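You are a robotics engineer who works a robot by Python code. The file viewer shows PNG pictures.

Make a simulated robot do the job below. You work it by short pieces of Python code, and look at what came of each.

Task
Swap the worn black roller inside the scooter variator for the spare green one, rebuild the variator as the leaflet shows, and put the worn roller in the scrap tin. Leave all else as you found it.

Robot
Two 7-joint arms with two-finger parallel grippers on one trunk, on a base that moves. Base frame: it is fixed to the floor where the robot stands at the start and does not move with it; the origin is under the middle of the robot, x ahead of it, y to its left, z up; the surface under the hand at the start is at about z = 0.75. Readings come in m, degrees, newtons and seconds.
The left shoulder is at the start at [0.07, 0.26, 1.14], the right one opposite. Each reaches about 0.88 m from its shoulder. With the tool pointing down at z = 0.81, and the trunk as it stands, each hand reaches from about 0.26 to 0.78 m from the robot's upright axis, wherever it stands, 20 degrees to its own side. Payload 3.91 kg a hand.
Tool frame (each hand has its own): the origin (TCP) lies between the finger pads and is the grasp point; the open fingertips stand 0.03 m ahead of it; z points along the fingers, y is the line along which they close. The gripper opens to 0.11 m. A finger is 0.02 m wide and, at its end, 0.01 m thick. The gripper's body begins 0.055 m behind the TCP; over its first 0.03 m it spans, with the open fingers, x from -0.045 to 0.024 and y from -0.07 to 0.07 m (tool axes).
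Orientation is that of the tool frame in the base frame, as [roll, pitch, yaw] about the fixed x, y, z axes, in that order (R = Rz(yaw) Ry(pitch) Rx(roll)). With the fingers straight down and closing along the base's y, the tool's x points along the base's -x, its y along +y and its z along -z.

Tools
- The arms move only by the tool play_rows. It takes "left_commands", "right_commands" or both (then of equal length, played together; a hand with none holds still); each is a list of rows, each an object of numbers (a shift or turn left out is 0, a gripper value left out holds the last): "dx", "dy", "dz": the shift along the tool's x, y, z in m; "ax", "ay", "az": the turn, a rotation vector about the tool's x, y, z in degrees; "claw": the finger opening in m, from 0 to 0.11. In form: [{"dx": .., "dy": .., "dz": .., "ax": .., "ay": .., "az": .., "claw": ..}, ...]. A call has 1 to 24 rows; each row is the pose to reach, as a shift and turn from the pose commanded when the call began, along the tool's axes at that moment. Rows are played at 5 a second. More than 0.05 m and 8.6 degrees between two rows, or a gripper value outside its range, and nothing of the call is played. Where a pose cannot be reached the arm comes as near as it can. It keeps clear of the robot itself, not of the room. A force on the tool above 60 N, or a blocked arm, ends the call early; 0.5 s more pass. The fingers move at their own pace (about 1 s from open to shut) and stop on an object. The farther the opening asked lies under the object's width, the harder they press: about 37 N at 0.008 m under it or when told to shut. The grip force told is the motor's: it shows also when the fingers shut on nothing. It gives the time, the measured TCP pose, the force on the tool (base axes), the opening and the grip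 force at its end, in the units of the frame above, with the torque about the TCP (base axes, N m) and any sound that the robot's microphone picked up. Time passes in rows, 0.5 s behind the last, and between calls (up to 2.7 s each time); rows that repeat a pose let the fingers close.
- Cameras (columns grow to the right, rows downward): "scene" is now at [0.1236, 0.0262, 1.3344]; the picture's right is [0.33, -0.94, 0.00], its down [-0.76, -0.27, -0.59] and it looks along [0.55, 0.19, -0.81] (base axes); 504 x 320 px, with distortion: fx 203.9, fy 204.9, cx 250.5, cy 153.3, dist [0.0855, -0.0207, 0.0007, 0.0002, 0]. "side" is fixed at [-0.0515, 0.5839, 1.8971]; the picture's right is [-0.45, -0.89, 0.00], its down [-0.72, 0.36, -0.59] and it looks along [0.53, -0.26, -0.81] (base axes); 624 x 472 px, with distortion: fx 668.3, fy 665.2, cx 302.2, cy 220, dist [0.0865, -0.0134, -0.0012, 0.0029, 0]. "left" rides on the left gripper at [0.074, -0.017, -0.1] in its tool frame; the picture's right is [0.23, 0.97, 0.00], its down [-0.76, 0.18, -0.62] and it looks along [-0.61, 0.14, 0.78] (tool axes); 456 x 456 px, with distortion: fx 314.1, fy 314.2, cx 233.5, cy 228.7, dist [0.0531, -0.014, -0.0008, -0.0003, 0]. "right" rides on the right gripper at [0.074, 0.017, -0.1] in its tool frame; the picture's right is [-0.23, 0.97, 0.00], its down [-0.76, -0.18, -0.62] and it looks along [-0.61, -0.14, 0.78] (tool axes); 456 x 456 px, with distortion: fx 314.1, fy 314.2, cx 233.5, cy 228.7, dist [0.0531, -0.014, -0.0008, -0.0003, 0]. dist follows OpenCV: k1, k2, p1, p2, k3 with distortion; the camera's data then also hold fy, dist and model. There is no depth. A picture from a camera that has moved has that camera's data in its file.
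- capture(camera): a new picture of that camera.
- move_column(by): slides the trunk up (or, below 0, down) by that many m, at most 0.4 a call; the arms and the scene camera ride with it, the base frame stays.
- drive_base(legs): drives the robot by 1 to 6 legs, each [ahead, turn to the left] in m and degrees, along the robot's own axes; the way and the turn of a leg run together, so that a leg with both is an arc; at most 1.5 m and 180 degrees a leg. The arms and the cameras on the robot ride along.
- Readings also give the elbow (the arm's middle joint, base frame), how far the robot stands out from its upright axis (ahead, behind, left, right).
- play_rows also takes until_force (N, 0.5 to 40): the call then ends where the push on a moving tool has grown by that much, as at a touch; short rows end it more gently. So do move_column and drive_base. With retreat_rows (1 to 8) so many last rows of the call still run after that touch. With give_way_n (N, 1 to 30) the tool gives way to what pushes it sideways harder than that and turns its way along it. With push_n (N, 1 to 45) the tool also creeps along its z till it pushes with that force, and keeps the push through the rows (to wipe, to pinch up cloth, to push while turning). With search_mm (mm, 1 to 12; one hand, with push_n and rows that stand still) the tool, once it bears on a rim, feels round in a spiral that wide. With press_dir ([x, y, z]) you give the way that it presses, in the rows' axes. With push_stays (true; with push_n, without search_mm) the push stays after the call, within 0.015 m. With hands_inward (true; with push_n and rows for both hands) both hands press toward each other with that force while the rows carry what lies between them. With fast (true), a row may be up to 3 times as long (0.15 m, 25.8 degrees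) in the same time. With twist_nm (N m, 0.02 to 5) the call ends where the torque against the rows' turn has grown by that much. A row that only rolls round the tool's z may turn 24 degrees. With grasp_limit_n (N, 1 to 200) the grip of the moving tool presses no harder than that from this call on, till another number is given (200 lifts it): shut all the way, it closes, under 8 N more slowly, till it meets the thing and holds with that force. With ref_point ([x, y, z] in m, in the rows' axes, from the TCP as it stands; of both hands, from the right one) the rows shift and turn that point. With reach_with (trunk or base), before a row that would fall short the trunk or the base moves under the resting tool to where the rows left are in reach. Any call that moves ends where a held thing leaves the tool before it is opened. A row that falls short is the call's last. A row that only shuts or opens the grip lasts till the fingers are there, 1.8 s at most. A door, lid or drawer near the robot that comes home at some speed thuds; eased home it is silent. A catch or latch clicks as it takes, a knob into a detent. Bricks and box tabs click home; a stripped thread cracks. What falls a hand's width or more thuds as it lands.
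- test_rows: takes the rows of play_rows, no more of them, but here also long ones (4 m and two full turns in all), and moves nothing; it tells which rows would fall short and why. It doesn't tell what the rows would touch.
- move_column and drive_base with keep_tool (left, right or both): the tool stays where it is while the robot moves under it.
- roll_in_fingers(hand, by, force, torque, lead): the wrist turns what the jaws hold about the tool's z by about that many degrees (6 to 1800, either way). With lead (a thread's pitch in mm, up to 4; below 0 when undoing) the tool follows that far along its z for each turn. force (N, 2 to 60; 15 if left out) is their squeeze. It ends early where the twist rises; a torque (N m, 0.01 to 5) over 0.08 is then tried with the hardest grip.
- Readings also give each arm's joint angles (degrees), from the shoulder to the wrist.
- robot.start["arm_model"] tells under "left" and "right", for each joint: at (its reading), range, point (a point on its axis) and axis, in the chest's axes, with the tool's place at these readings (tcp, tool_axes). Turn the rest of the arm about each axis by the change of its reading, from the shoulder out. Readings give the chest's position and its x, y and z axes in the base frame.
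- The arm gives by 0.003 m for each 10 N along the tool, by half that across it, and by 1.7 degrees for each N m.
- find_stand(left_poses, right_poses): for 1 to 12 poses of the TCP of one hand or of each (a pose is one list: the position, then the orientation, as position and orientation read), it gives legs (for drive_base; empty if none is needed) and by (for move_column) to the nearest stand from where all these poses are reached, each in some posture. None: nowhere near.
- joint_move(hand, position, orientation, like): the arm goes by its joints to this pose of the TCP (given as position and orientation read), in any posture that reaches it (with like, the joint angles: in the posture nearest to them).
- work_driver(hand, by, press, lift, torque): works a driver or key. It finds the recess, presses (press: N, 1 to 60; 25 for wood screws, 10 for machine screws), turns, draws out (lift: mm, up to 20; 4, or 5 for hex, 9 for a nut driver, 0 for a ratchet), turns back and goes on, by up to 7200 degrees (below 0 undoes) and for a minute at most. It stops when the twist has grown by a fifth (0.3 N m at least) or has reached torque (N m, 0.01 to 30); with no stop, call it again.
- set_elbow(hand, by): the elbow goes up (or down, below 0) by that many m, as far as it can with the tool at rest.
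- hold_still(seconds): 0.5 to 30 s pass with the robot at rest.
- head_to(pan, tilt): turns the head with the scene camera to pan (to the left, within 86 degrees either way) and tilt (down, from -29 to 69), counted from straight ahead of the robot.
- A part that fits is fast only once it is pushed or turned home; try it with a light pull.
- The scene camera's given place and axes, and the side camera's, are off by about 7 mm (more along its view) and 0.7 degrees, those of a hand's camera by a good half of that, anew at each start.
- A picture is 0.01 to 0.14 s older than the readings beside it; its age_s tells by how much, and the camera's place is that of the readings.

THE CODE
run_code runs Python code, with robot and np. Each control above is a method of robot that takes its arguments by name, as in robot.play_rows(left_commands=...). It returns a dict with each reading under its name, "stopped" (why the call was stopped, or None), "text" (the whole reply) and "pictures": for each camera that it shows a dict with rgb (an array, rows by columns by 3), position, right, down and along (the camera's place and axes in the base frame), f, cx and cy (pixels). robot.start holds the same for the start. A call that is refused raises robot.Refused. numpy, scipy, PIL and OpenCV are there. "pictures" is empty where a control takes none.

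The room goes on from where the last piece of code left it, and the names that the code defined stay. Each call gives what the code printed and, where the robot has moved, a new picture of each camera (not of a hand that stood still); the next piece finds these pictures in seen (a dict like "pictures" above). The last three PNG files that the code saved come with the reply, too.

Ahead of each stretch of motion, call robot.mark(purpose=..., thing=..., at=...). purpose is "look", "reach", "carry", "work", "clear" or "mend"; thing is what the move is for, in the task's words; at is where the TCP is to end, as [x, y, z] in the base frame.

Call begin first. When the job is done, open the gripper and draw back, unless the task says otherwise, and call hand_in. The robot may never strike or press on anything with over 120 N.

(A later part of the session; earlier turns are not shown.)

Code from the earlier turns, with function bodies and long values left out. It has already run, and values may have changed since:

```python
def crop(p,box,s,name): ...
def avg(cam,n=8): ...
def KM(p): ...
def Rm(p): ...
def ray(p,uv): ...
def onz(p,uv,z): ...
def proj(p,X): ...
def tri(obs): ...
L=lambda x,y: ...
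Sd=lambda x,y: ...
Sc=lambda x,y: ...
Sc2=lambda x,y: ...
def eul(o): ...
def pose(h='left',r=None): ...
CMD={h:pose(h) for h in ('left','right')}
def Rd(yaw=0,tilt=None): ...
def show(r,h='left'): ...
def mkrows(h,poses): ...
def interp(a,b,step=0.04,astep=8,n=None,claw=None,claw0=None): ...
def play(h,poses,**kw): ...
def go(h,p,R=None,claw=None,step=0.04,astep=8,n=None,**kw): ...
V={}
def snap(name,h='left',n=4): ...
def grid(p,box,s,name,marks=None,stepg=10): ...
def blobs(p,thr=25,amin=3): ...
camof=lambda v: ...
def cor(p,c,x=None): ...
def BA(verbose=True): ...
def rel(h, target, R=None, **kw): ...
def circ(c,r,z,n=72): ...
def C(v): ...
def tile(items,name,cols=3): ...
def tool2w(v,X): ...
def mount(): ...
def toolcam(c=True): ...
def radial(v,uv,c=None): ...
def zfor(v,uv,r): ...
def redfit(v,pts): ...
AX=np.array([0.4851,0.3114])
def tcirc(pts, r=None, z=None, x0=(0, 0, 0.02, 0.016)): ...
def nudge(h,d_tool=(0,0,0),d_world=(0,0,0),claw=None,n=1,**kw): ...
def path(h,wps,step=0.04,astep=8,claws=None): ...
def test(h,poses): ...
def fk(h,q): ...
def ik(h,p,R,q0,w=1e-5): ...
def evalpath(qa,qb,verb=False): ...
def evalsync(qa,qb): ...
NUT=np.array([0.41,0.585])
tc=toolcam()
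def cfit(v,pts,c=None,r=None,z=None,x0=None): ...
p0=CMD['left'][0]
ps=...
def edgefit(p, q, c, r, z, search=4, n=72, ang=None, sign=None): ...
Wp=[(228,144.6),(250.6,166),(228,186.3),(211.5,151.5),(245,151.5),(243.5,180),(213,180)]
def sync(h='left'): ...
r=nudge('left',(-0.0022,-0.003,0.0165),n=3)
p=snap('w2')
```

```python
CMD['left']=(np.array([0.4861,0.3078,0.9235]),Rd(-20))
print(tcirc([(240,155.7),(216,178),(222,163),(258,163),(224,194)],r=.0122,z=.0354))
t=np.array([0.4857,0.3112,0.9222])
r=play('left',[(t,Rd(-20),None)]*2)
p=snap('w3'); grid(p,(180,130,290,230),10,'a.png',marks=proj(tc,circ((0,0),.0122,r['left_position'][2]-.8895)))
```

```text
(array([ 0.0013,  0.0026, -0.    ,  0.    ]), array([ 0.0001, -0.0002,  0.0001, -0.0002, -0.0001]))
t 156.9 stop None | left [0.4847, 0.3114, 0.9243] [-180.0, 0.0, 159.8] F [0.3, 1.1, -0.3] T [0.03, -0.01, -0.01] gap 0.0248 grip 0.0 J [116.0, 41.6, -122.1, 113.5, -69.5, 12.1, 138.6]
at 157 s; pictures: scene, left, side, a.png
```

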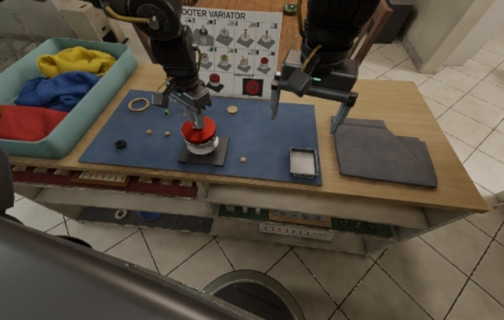

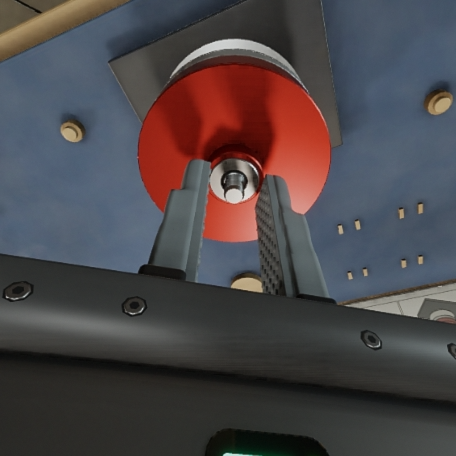

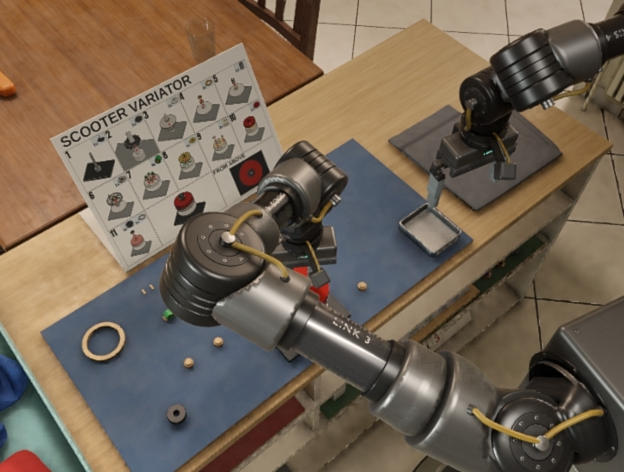

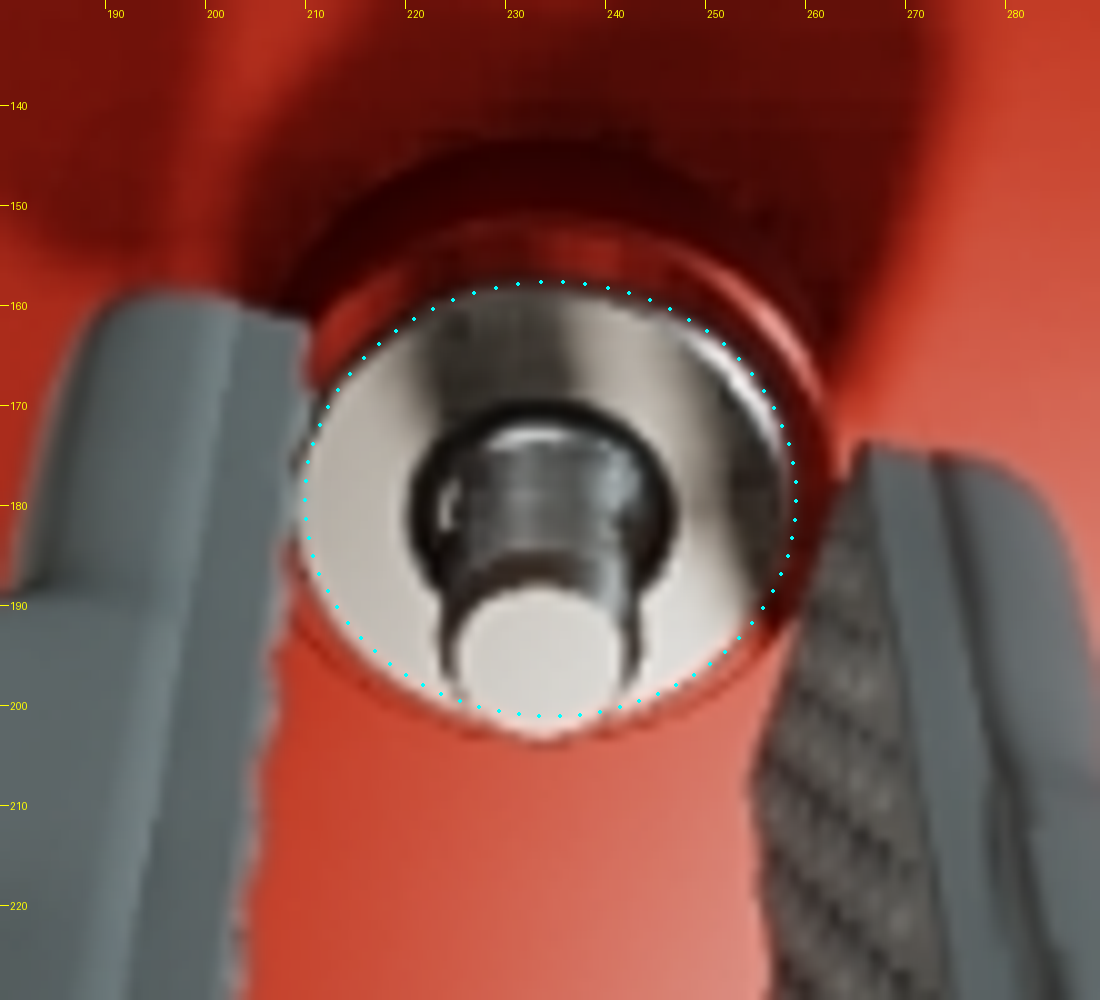

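```python
r=nudge('left',(0,-0.0003,0.010),n=8,until_force=2.5)
p=snap('w4'); grid(p,(180,130,290,230),10,'a.png',marks=proj(tc,circ((0,0),.0122,r['left_position'][2]-.8895)))
```

```text
t 158.3 stop stopped in row 5 (left hand): the force on the tool changed by as much as was asked; the commanded pose now lies on the row's line, as far along as the tool got | left [0.4859, 0.3108, 0.9204] [-180.0, -0.1, 159.8] F [-0.3, -0.5, 1.1] T [-0.02, 0.01, 0.02] gap 0.0248 grip 0.1 J [115.5, 41.4, -122.0, 113.5, -69.3, 11.7, 138.8]
at 158 s; pictures: scene, left, side, a.png
```

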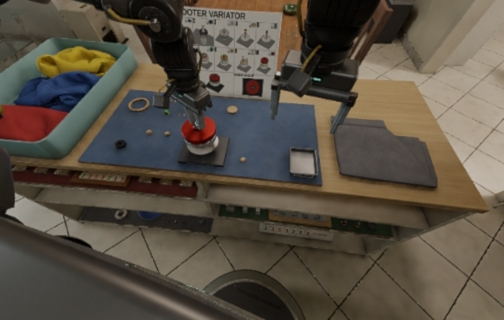

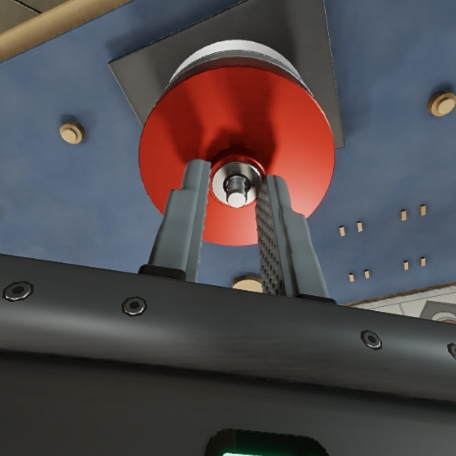

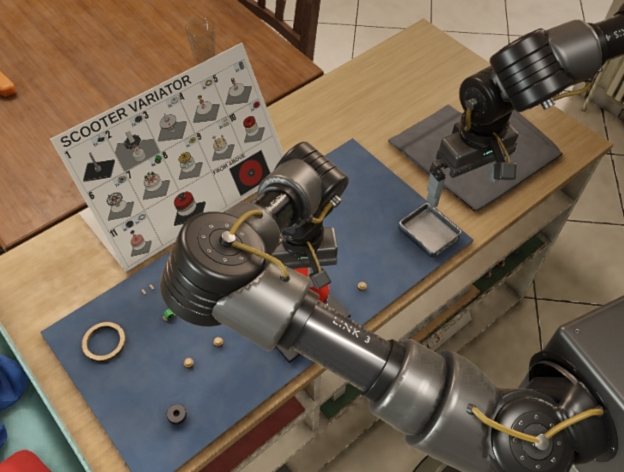

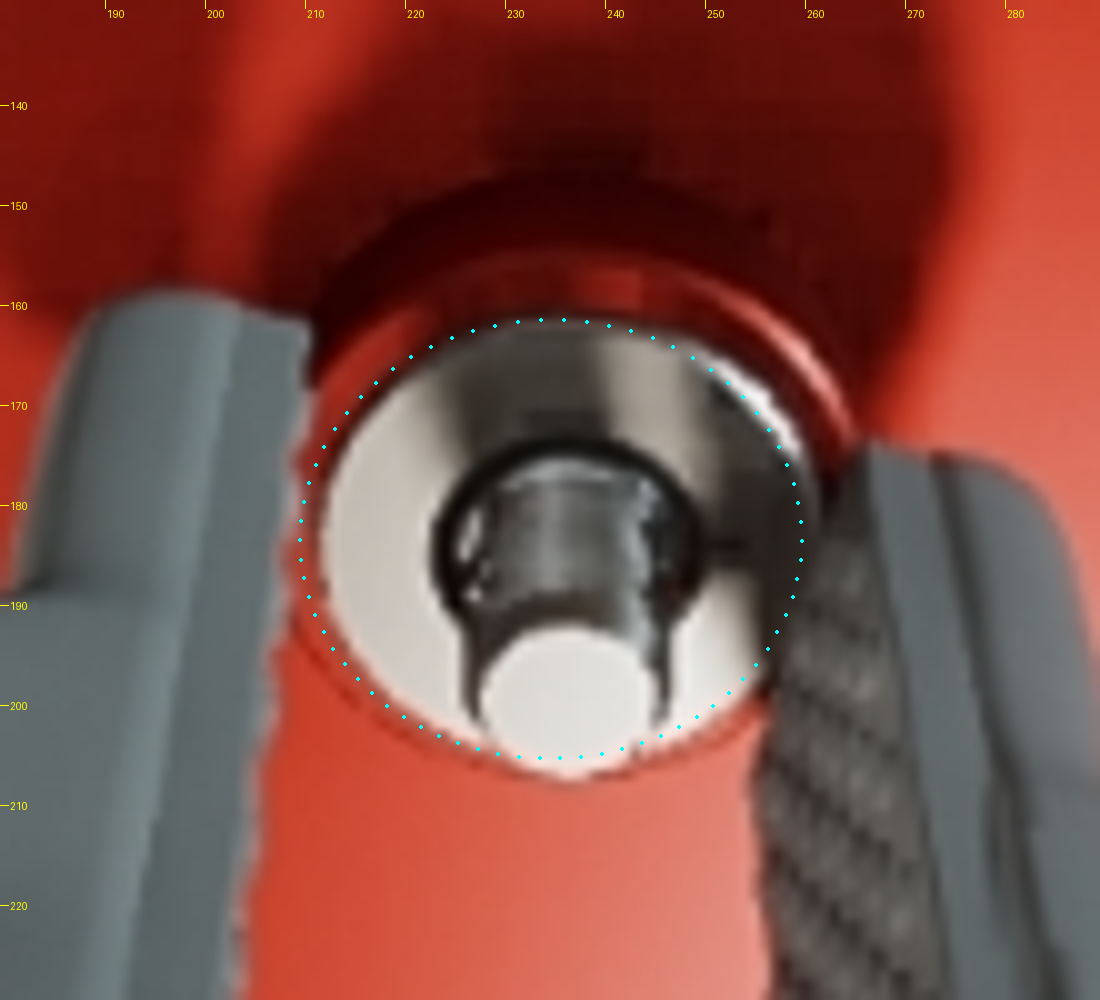

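```python
CMD['left']=(pose()[0],Rd(-20))
r=nudge('left',(0,0.0009,-0.0003),claw=0.0258,n=2)
r=nudge('left',(0,0,0.0045),n=5,until_force=2.5)
p=snap('w5'); grid(p,(180,130,290,230),10,'a.png',marks=proj(tc,circ((0,0),.0122,r['left_position'][2]-.8895)))
```

```text
t 159.2 stop None | left [0.4857, 0.3122, 0.9208] [-180.0, -0.1, 159.8] F [-0.3, 0.2, -0.7] T [0.01, 0.02, -0.01] gap 0.026 grip 0.1 J [115.6, 41.6, -122.0, 113.3, -69.4, 11.8, 138.4]
t 161.0 stop stopped in row 5 (left hand): the force on the tool changed by as much as was asked; the commanded pose now lies on the row's line, as far along as the tool got | left [0.4864, 0.3121, 0.9184] [-180.0, -0.1, 159.8] F [1.0, -0.8, 0.7] T [0.0, -0.01, -0.02] gap 0.026 grip 0.0 J [115.2, 41.6, -122.0, 113.2, -69.3, 11.5, 138.3]
at 161 s; pictures: scene, side, a.png
```

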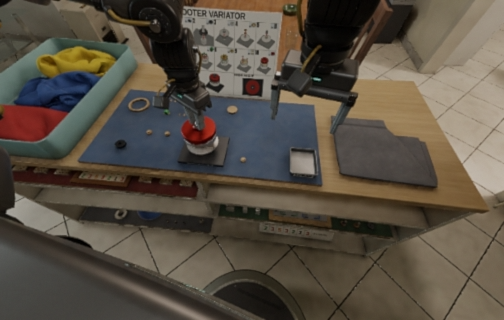

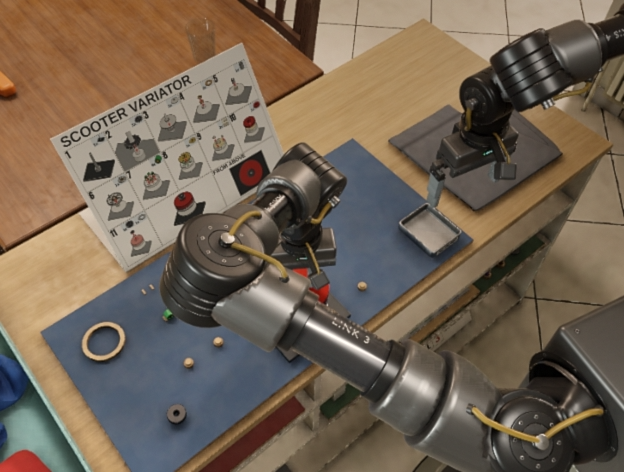

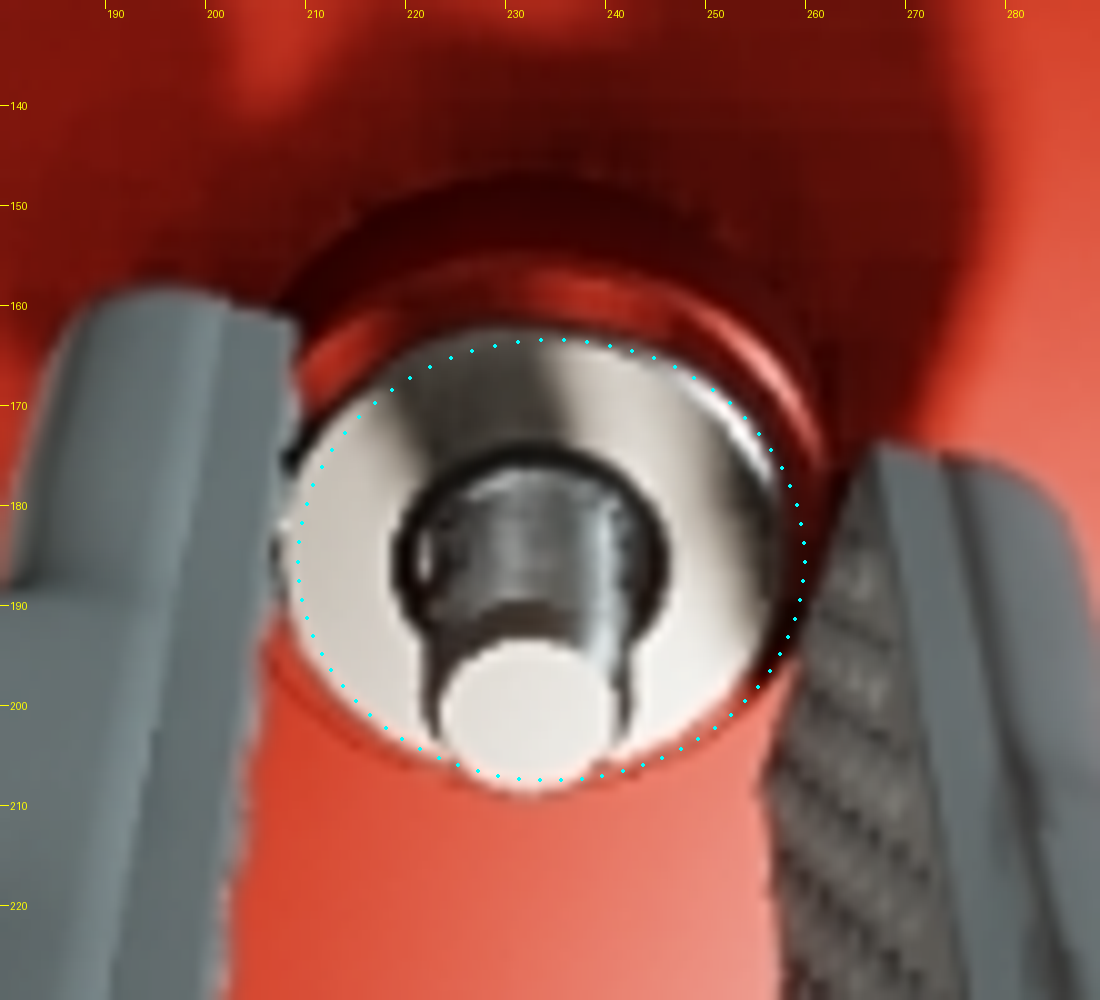

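```python
CMD['left']=(pose()[0],Rd(-20))
r=nudge('left',(0.0003,-0.0006,0),claw=0.0,n=1,grasp_limit_n=12)
r=nudge('left',(0,0,0),n=3)
p=snap('w6'); WPOSE=pose()
robot.mark(purpose='carry',thing='variator washer',at=[0.5064,0.4707,0.80])
if 0.019<r['left_finger_gap']<0.0245:
    r=nudge('left',(0,0,-0.022),n=4)
    p=snap('w7')
tile([(V['w6'],(180,130,290,230),7),(p,(180,130,290,230),7)],'a.png',cols=2)
```

```text
t 161.7 stop None | left [0.4855, 0.3111, 0.9172] [-180.0, -0.1, 159.8] F [-0.1, 0.3, 4.1] T [0.05, -0.03, -0.01] gap 0.0228 grip 10.6 J [115.1, 41.6, -121.9, 113.3, -69.3, 11.5, 138.5]
t 162.4 stop None | left [0.4855, 0.3111, 0.9173] [-180.0, -0.1, 159.8] F [0.0, 0.3, 0.7] T [0.0, 0.0, 0.02] gap 0.0228 grip 10.1 J [115.1, 41.6, -121.9, 113.3, -69.3, 11.5, 138.5]
t 163.6 stop None | left [0.4864, 0.3124, 0.9387] [-180.0, 0.0, 159.8] F [0.9, 0.0, 0.1] T [-0.02, 0.02, 0.02] gap 0.0228 grip 10.4 J [117.5, 41.8, -120.9, 113.5, -71.2, 14.0, 138.4]
at 164 s; pictures: scene, left, side, a.png
```

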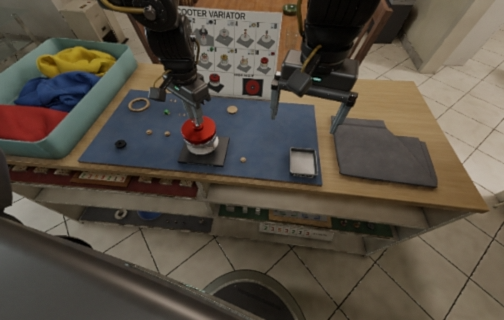

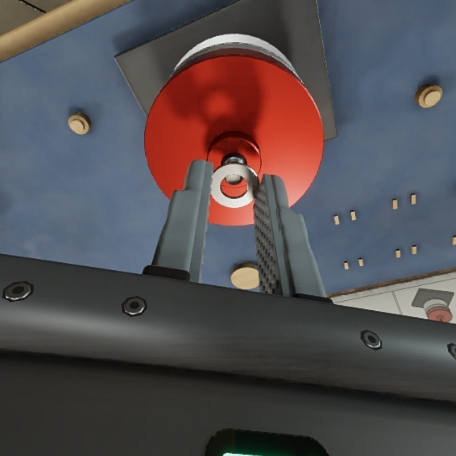

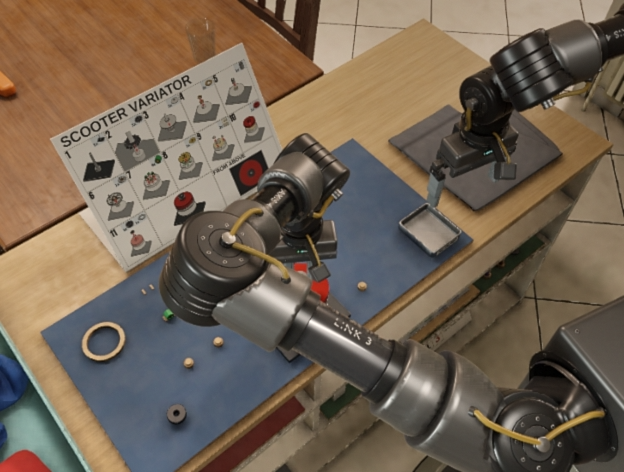

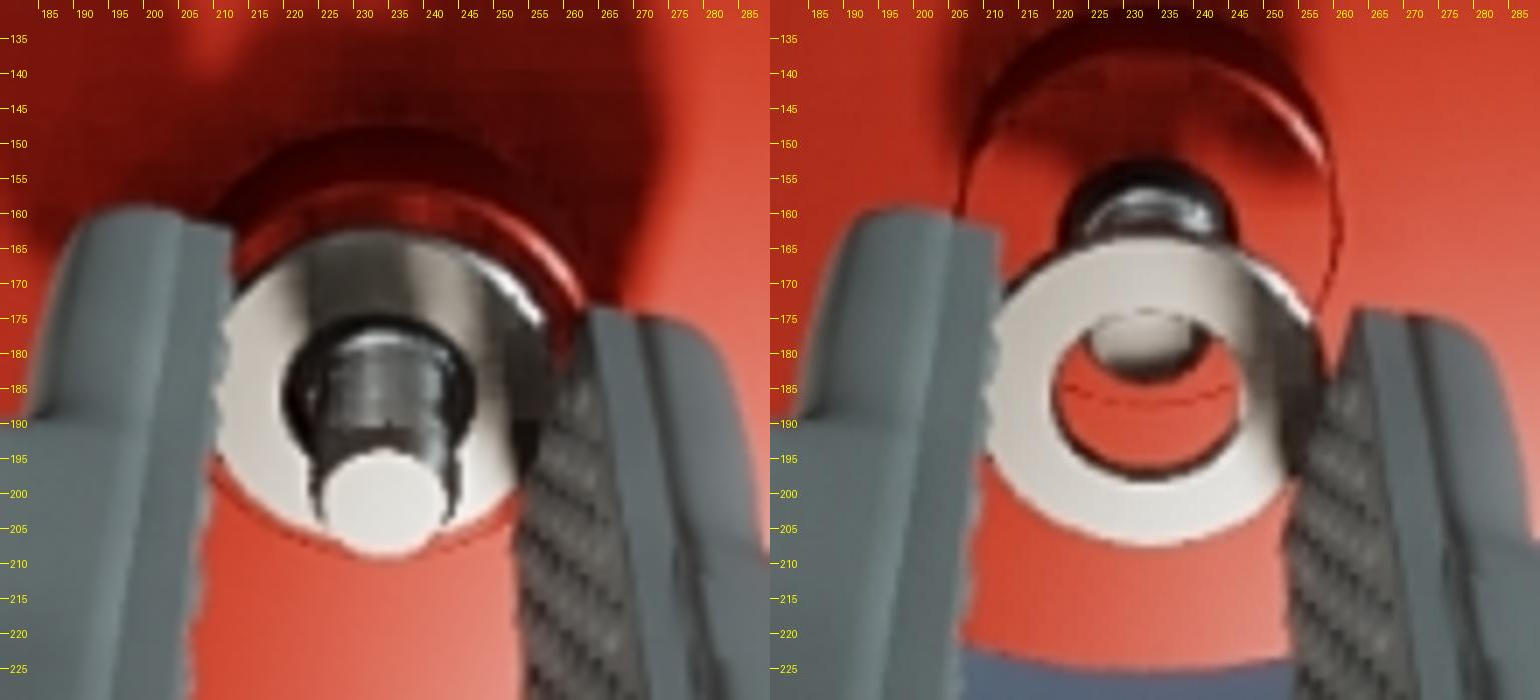

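```python
WSH=np.array([0.44,0.485])
robot.mark(purpose='carry',thing='variator washer',at=[*WSH,0.792])
ps=path('left',[([.48,.335,.948],Rd(-20)),([.455,.43,.93],Rd(-20)),([.443,.475,.88],Rd(-20)),([*WSH,.83],Rd(-20)),([*WSH,.806],Rd(-20)),([*WSH,.799],Rd(-20))],step=.035)
r=play('left',ps)
r=go('left',[*WSH,0.785],step=0.002,until_force=2.5)
p=snap('w8'); grid(p,(180,130,290,230),8,'a.png')
```

```text
t 166.1 stop None | left [0.4393, 0.4856, 0.7974] [-180.0, -0.1, 159.8] F [-0.2, -0.6, 1.7] T [0.0, -0.03, -0.02] gap 0.0228 grip 10.1 J [102.5, 64.4, -126.1, 104.0, -64.8, -0.4, 107.6]
t 167.6 stop stopped in row 5 (left hand): the force on the tool changed by as much as was asked; the commanded pose now lies on the row's line, as far along as the tool got | left [0.4395, 0.4849, 0.793] [-180.0, -0.1, 159.8] F [0.0, 0.0, 0.2] T [0.0, -0.04, -0.02] gap 0.0228 grip 10.3 J [101.6, 64.2, -126.0, 103.5, -64.1, -0.8, 107.5]
at 168 s; pictures: scene, left, side, a.png
```

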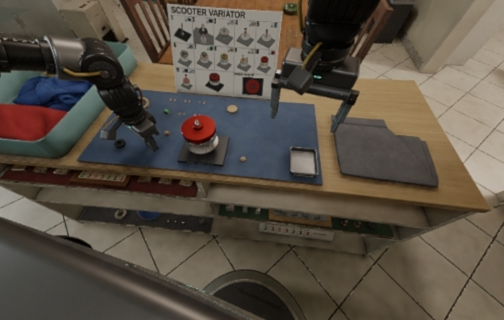

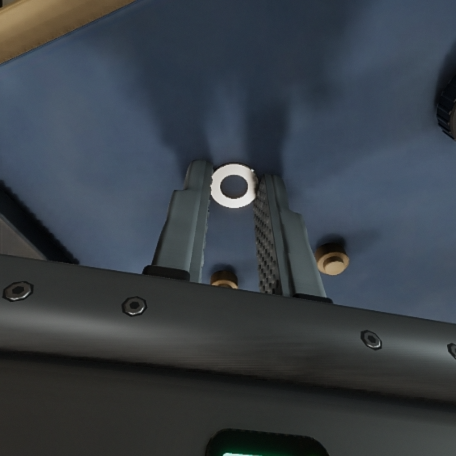

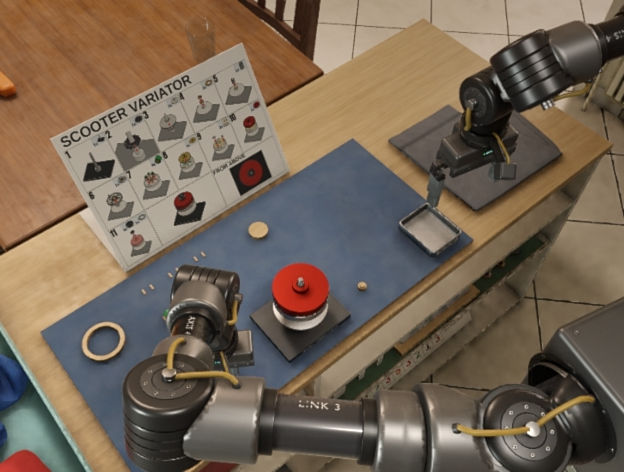

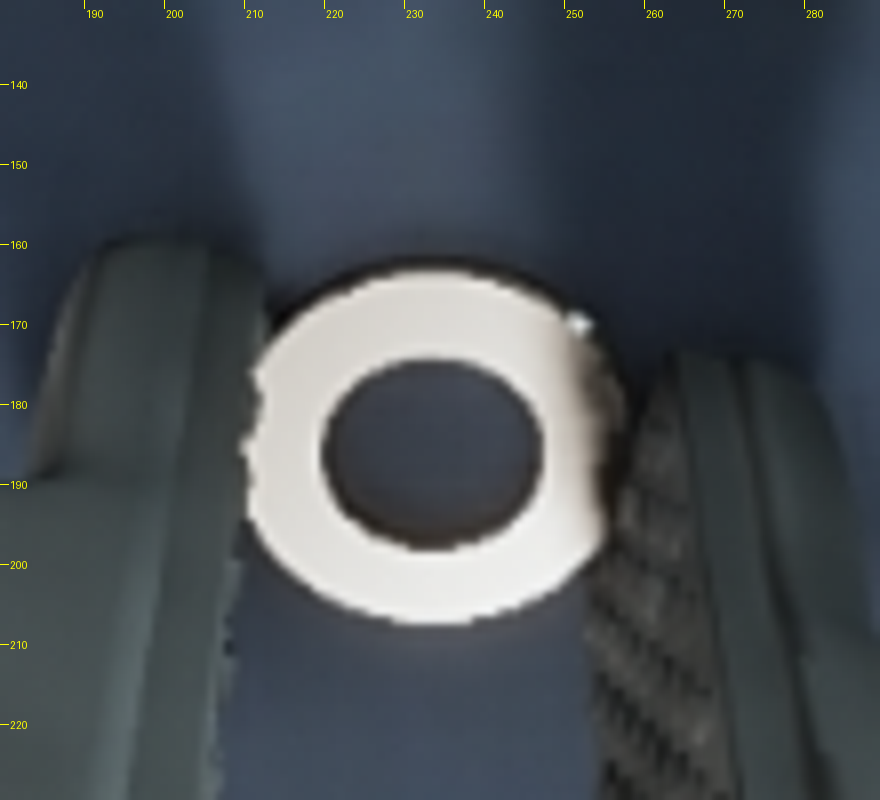

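```python
WDOWN=pose()
p0=np.array([*WSH,0.793]); CMD['left']=(p0,Rd(-20))
robot.mark(purpose='clear',thing='variator washer',at=[*WSH,0.83])
r=play('left',[(p0+[0,0,.0003],Rd(-20),0.036),(p0+[0,0,.001],Rd(-20),0.036),(p0+[0,0,.012],Rd(-20),0.036),(p0+[0,0,.035],Rd(-20),0.04)])
p=snap('washerdown')
robot.mark(purpose='reach',thing='variator cover',at=[*AX,0.911])
ps=path('left',[([.443,.475,.885],Rd(-20),.044),([.458,.42,.94],Rd(-20)),([.48,.335,.952],Rd(-20)),([*AX,.945],Rd(-20)),([*AX,.932],Rd(-20)),([*AX,.922],Rd(-20)),([*AX,.917],Rd(-20))])
r=play('left',ps)
p=snap('c1'); grid(p,(180,130,290,230),8,'a.png',marks=proj(tc,circ((0,0),.0148,r['left_position'][2]-.887)))
```

```text
t 169.5 stop None | left [0.4381, 0.4849, 0.826] [-179.9, 0.0, 160.1] F [0.9, 0.6, -0.7] T [0.01, 0.0, 0.02] gap 0.0396 grip 0.0 J [103.2, 66.0, -120.9, 105.5, -70.6, 0.4, 108.1]
t 172.2 stop None | left [0.4832, 0.312, 0.9167] [-179.9, -0.1, 160.1] F [0.2, -0.6, -0.8] T [0.01, 0.03, 0.01] gap 0.0438 grip 0.1 J [115.2, 42.0, -121.1, 114.0, -70.1, 11.5, 138.9]
at 172 s; pictures: scene, left, side, a.png
```

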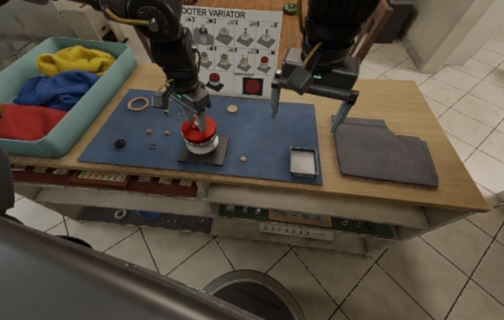

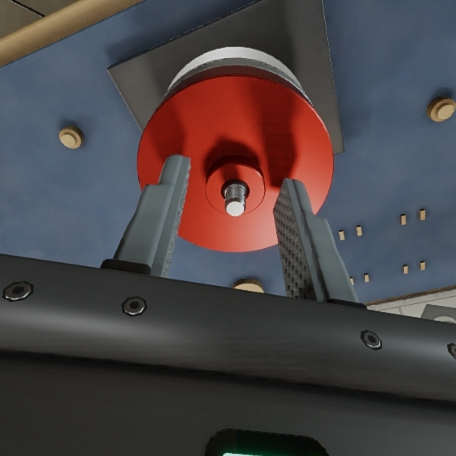

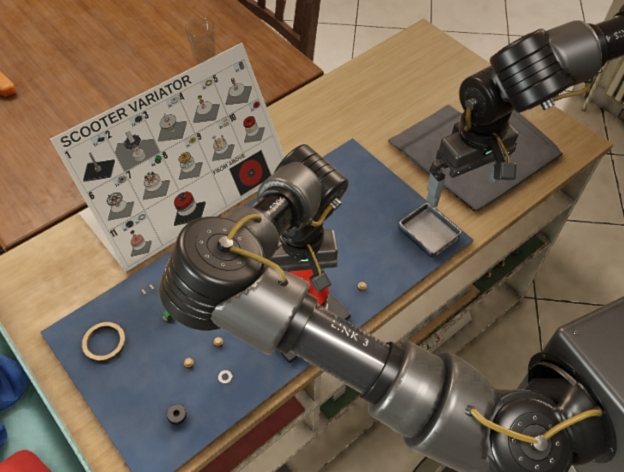

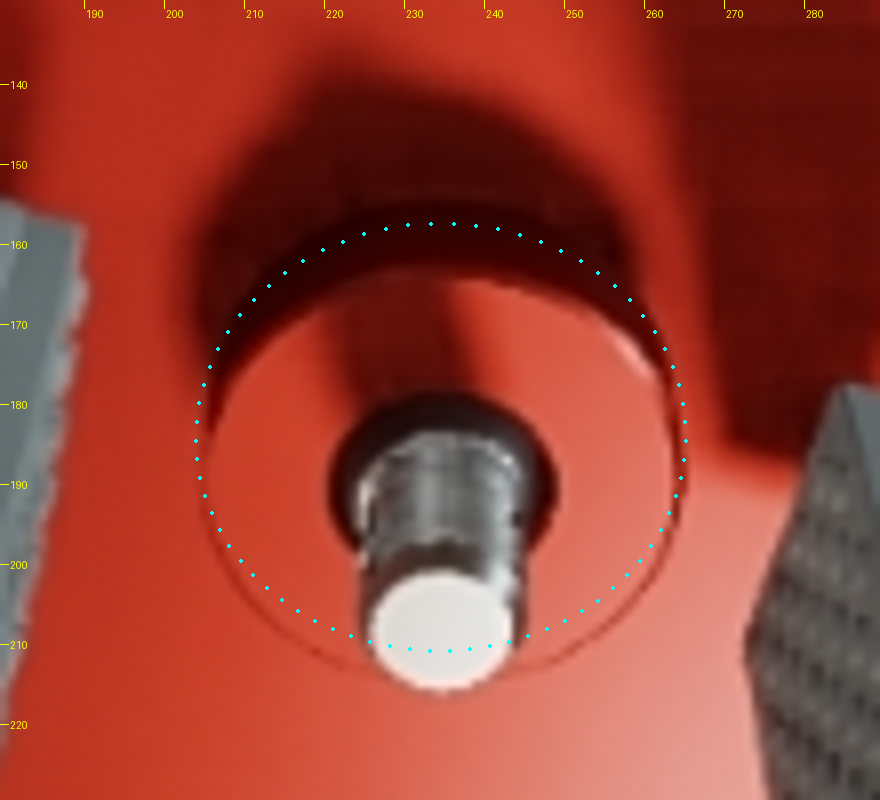

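```python
r=nudge('left',(-0.0017,0.0001,0.0062),n=2,claw=0.036)
CMD['left']=(np.array([0.4851,0.3114,0.9106]),Rd(-20))
p=snap('c2')
r=nudge('left',(0,0,0),claw=0.0,n=1,grasp_limit_n=30)
r=nudge('left',(0,0,0),n=1)
p=snap('c3'); CPOSE=pose()
tile([(V['c2'],(180,130,290,230),7),(p,(180,130,290,230),7)],'a.png',cols=2)
```

```text
t 173.4 stop None | left [0.4856, 0.3093, 0.9098] [-179.8, -0.1, 160.1] F [0.2, 0.2, -0.2] T [0.02, -0.01, -0.01] gap 0.0376 grip 0.0 J [114.1, 41.6, -121.2, 113.2, -69.6, 10.9, 138.6]
t 174.6 stop None | left [0.486, 0.3111, 0.9095] [179.9, 0.0, 160.1] F [1.5, 2.4, -1.0] T [0.02, -0.02, 0.01] gap 0.0285 grip 28.8 J [114.1, 41.5, -121.2, 113.3, -69.8, 10.7, 139.0]
t 174.9 stop None | left [0.486, 0.311, 0.9095] [179.9, 0.0, 160.1] F [0.9, 2.5, -0.3] T [0.1, -0.03, -0.03] gap 0.0285 grip 28.9 J [114.1, 41.5, -121.2, 113.4, -69.8, 10.7, 139.0]
at 175 s; pictures: scene, left, side, a.png
```

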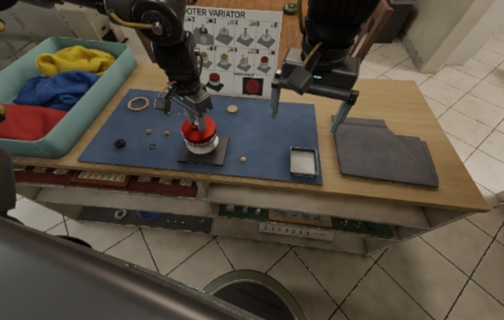

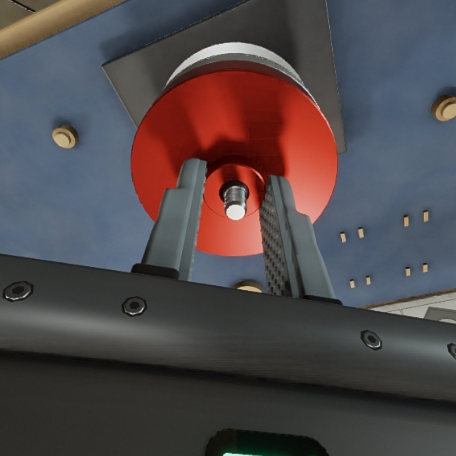

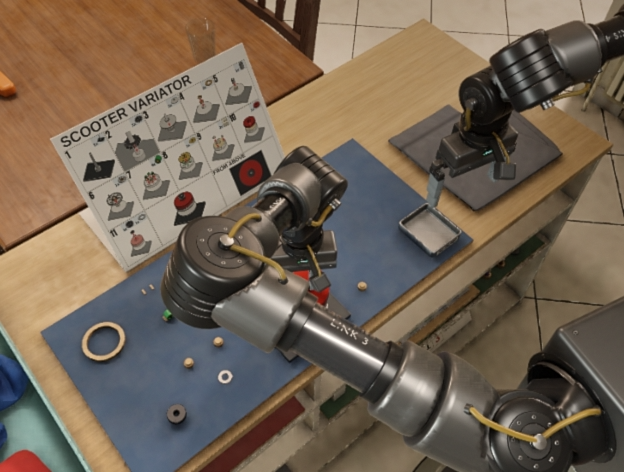

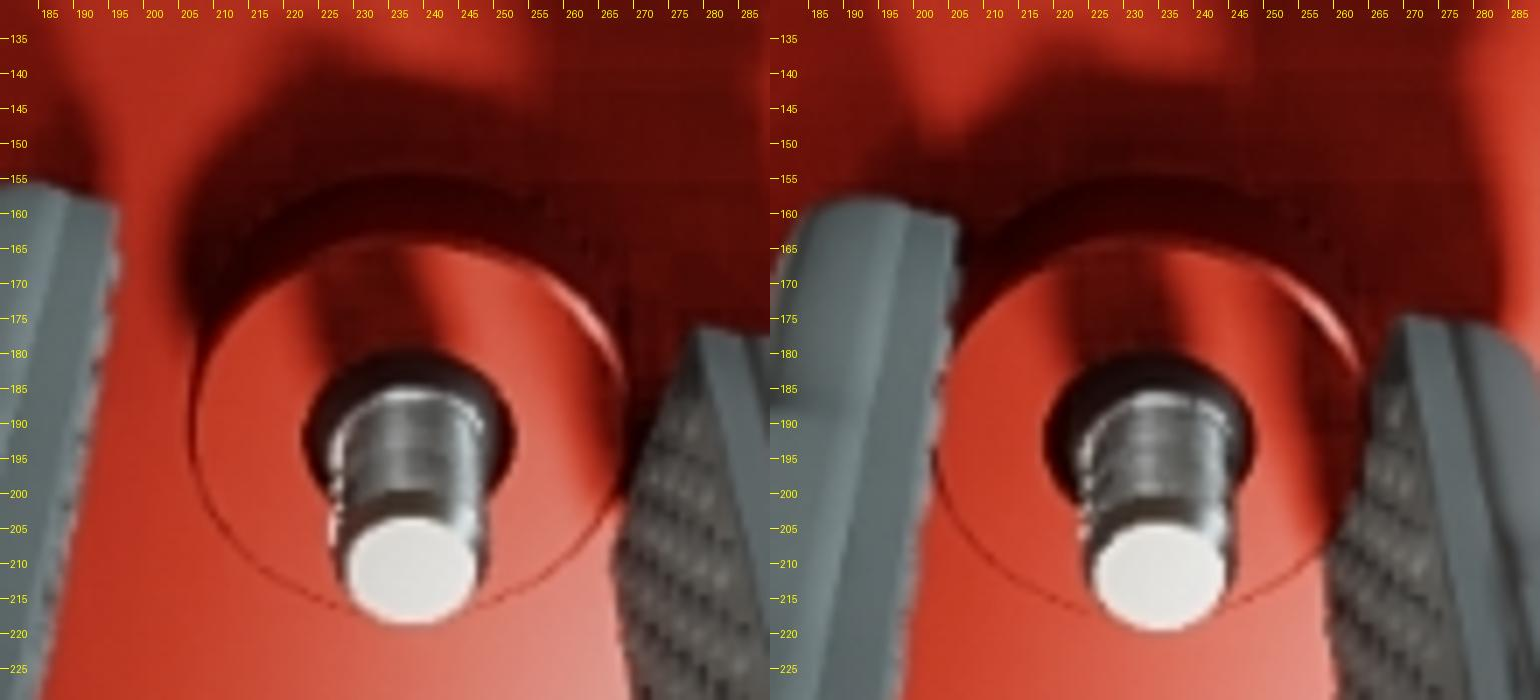

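```python
robot.mark(purpose='carry',thing='variator cover',at=[*AX,0.965])
CMD['left']=(np.array([0.4853,0.3098,0.9098]),Rd(-20))
ps=path('left',[([0.4855,0.3112,0.912],Rd(-20)),([0.4853,0.3113,0.965],Rd(-20))],step=0.006)
r=play('left',ps,until_force=15)
p=snap('c4'); crop(p,(100,0,370,270),4.5,'a.png')
crop(avg('scene'),(170,85,235,165),14,'b.png')
```

```text
t 177.7 stop None | left [0.4859, 0.3126, 0.9658] [-180.0, 0.0, 160.0] F [-0.1, -0.6, -0.7] T [0.01, 0.01, -0.02] gap 0.0284 grip 29.2 J [121.2, 41.5, -119.9, 113.0, -73.6, 17.9, 138.1]
at 178 s; pictures: scene, left, side, a.png, b.png
```

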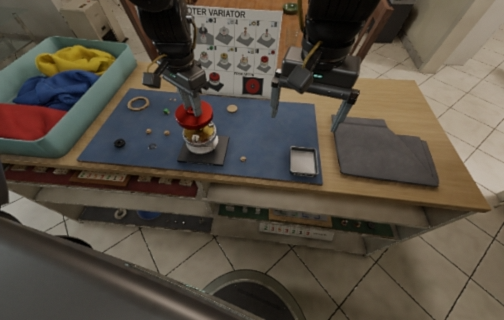

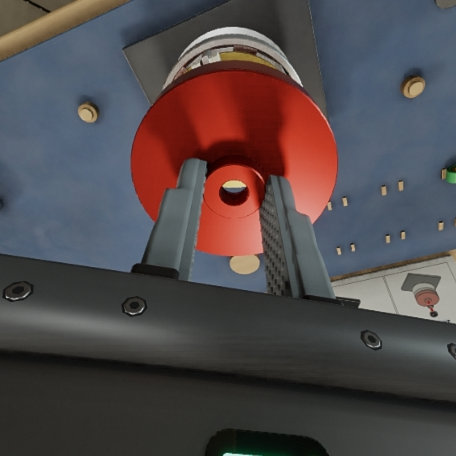

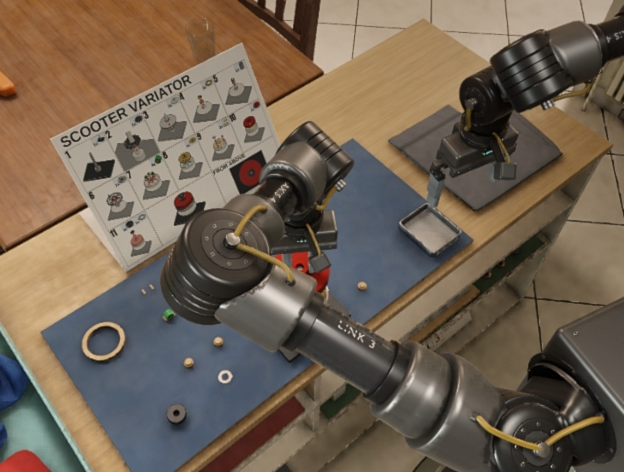

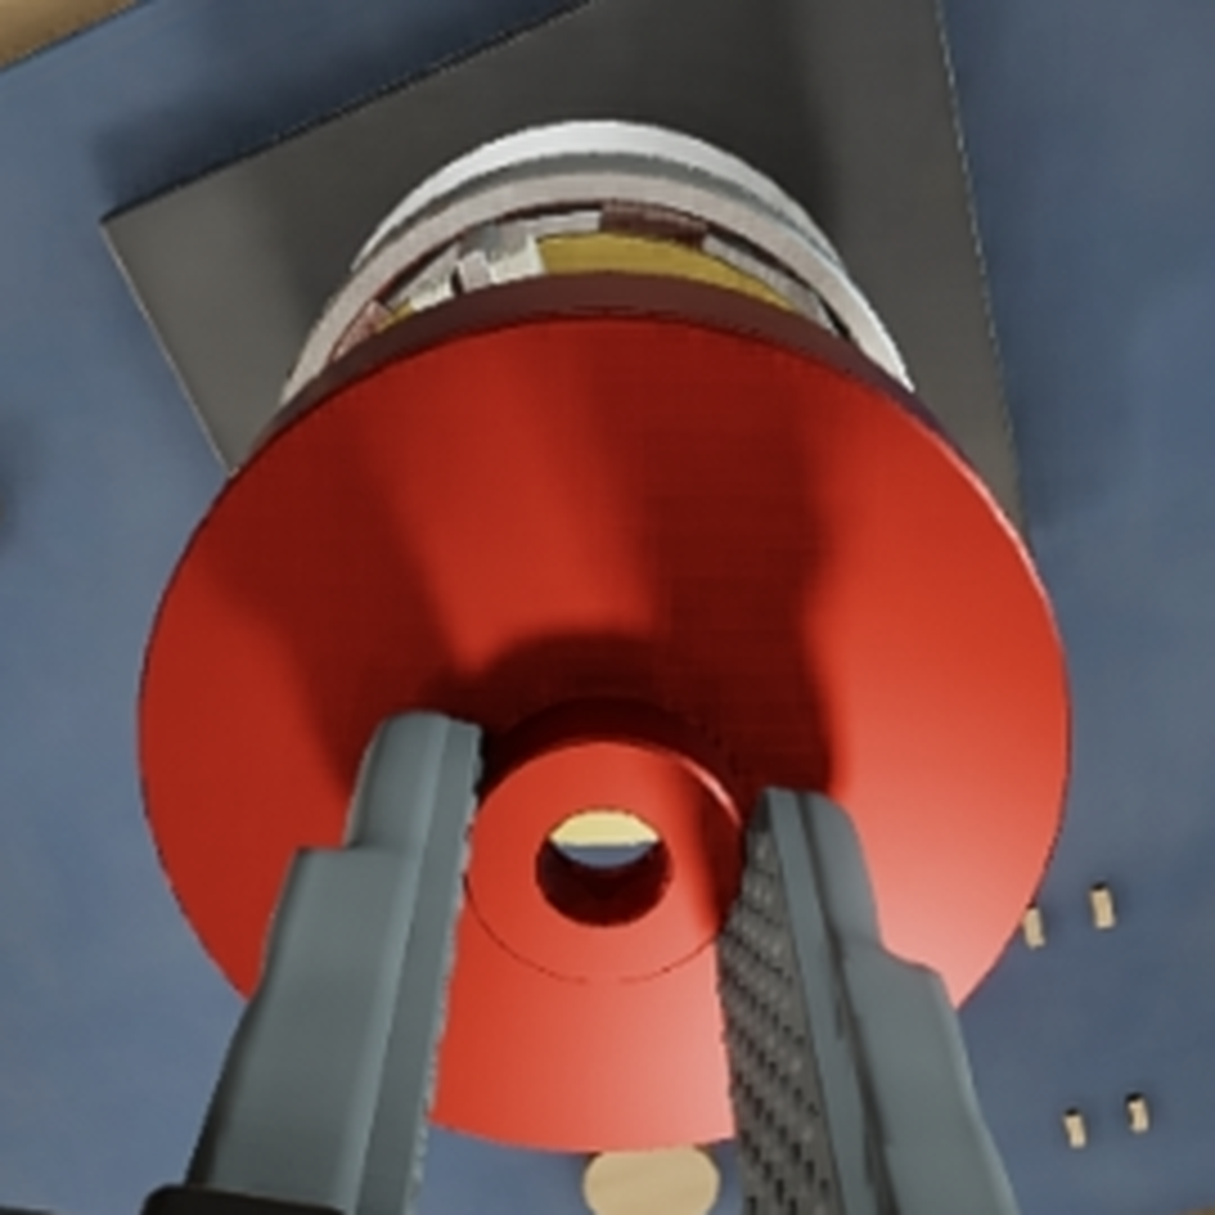

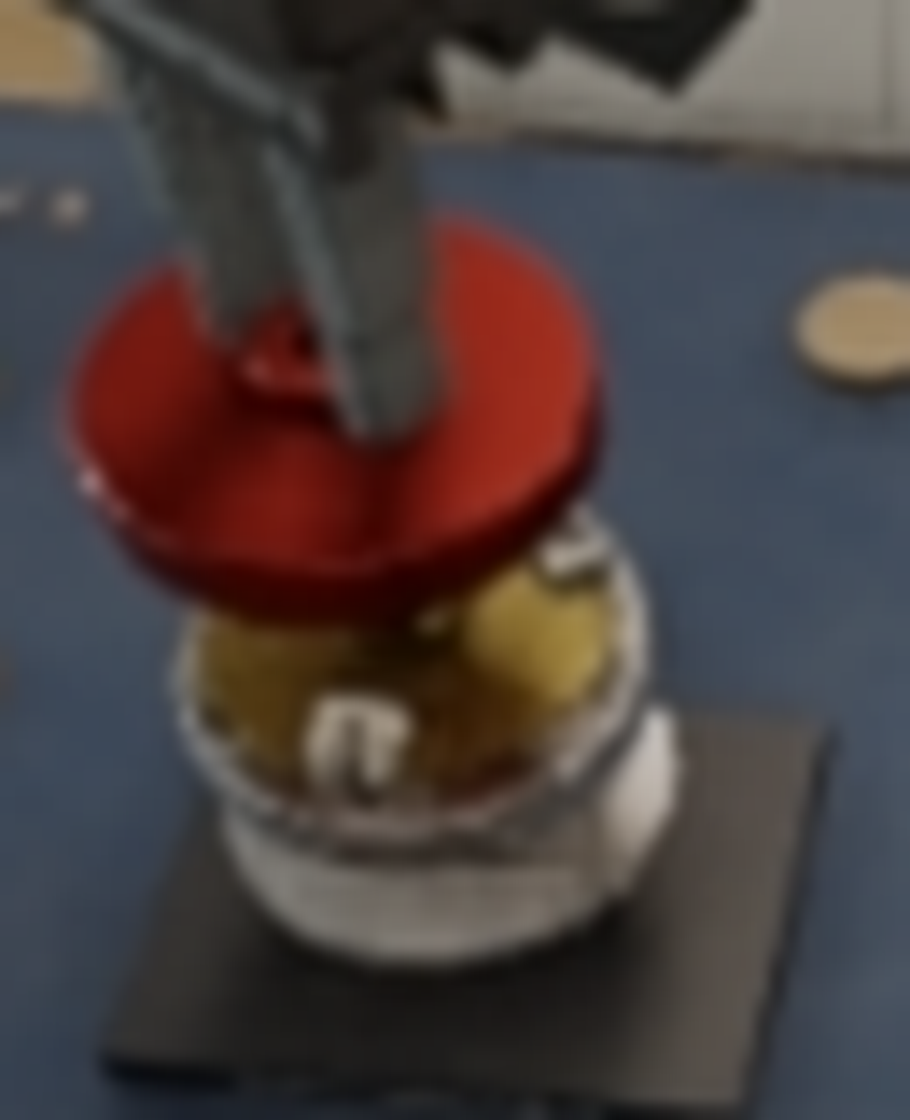

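```python
COV=np.array([0.62,0.195])
robot.mark(purpose='carry',thing='variator cover',at=[*COV,0.807])
ps=path('left',[([.505,.295,.972],Rd(-20)),([.585,.225,.965],Rd(-20)),([.615,.20,.91],Rd(-20)),([*COV,.85],Rd(-20)),([*COV,.826],Rd(-20))],step=.035)
print(robot.test_rows(left_commands=mkrows('left',ps+[([*COV,.795],Rd(-20))]))['text'])
r=play('left',ps)
r=go('left',[*COV,0.795],step=0.003,until_force=3)
p=snap('c5')
S3={'side':avg('side'),'scene':avg('scene')}
crop(S3['side'],(255,250,345,340),12,'a.png');crop(S3['scene'],(170,100,235,165),16,'b.png')
```

```text
every row is in reach
t 180.1 stop None | left [0.622, 0.1966, 0.8267] [-180.0, 0.0, 160.0] F [0.1, 1.6, -1.0] T [0.01, 0.01, 0.02] gap 0.0284 grip 29.0 J [98.9, 14.2, -123.4, 71.0, -62.8, 18.0, 128.7]
t 182.0 stop stopped in row 7 (left hand): the force on the tool changed by as much as was asked; the commanded pose now lies on the row's line, as far along as the tool got | left [0.6228, 0.1955, 0.815] [-180.0, -0.1, 160.0] F [0.0, -0.4, -0.7] T [0.03, -0.01, 0.04] gap 0.0284 grip 28.6 J [97.4, 14.0, -123.3, 70.2, -62.4, 17.1, 128.4]
at 182 s; pictures: scene, left, side, a.png, b.png
```

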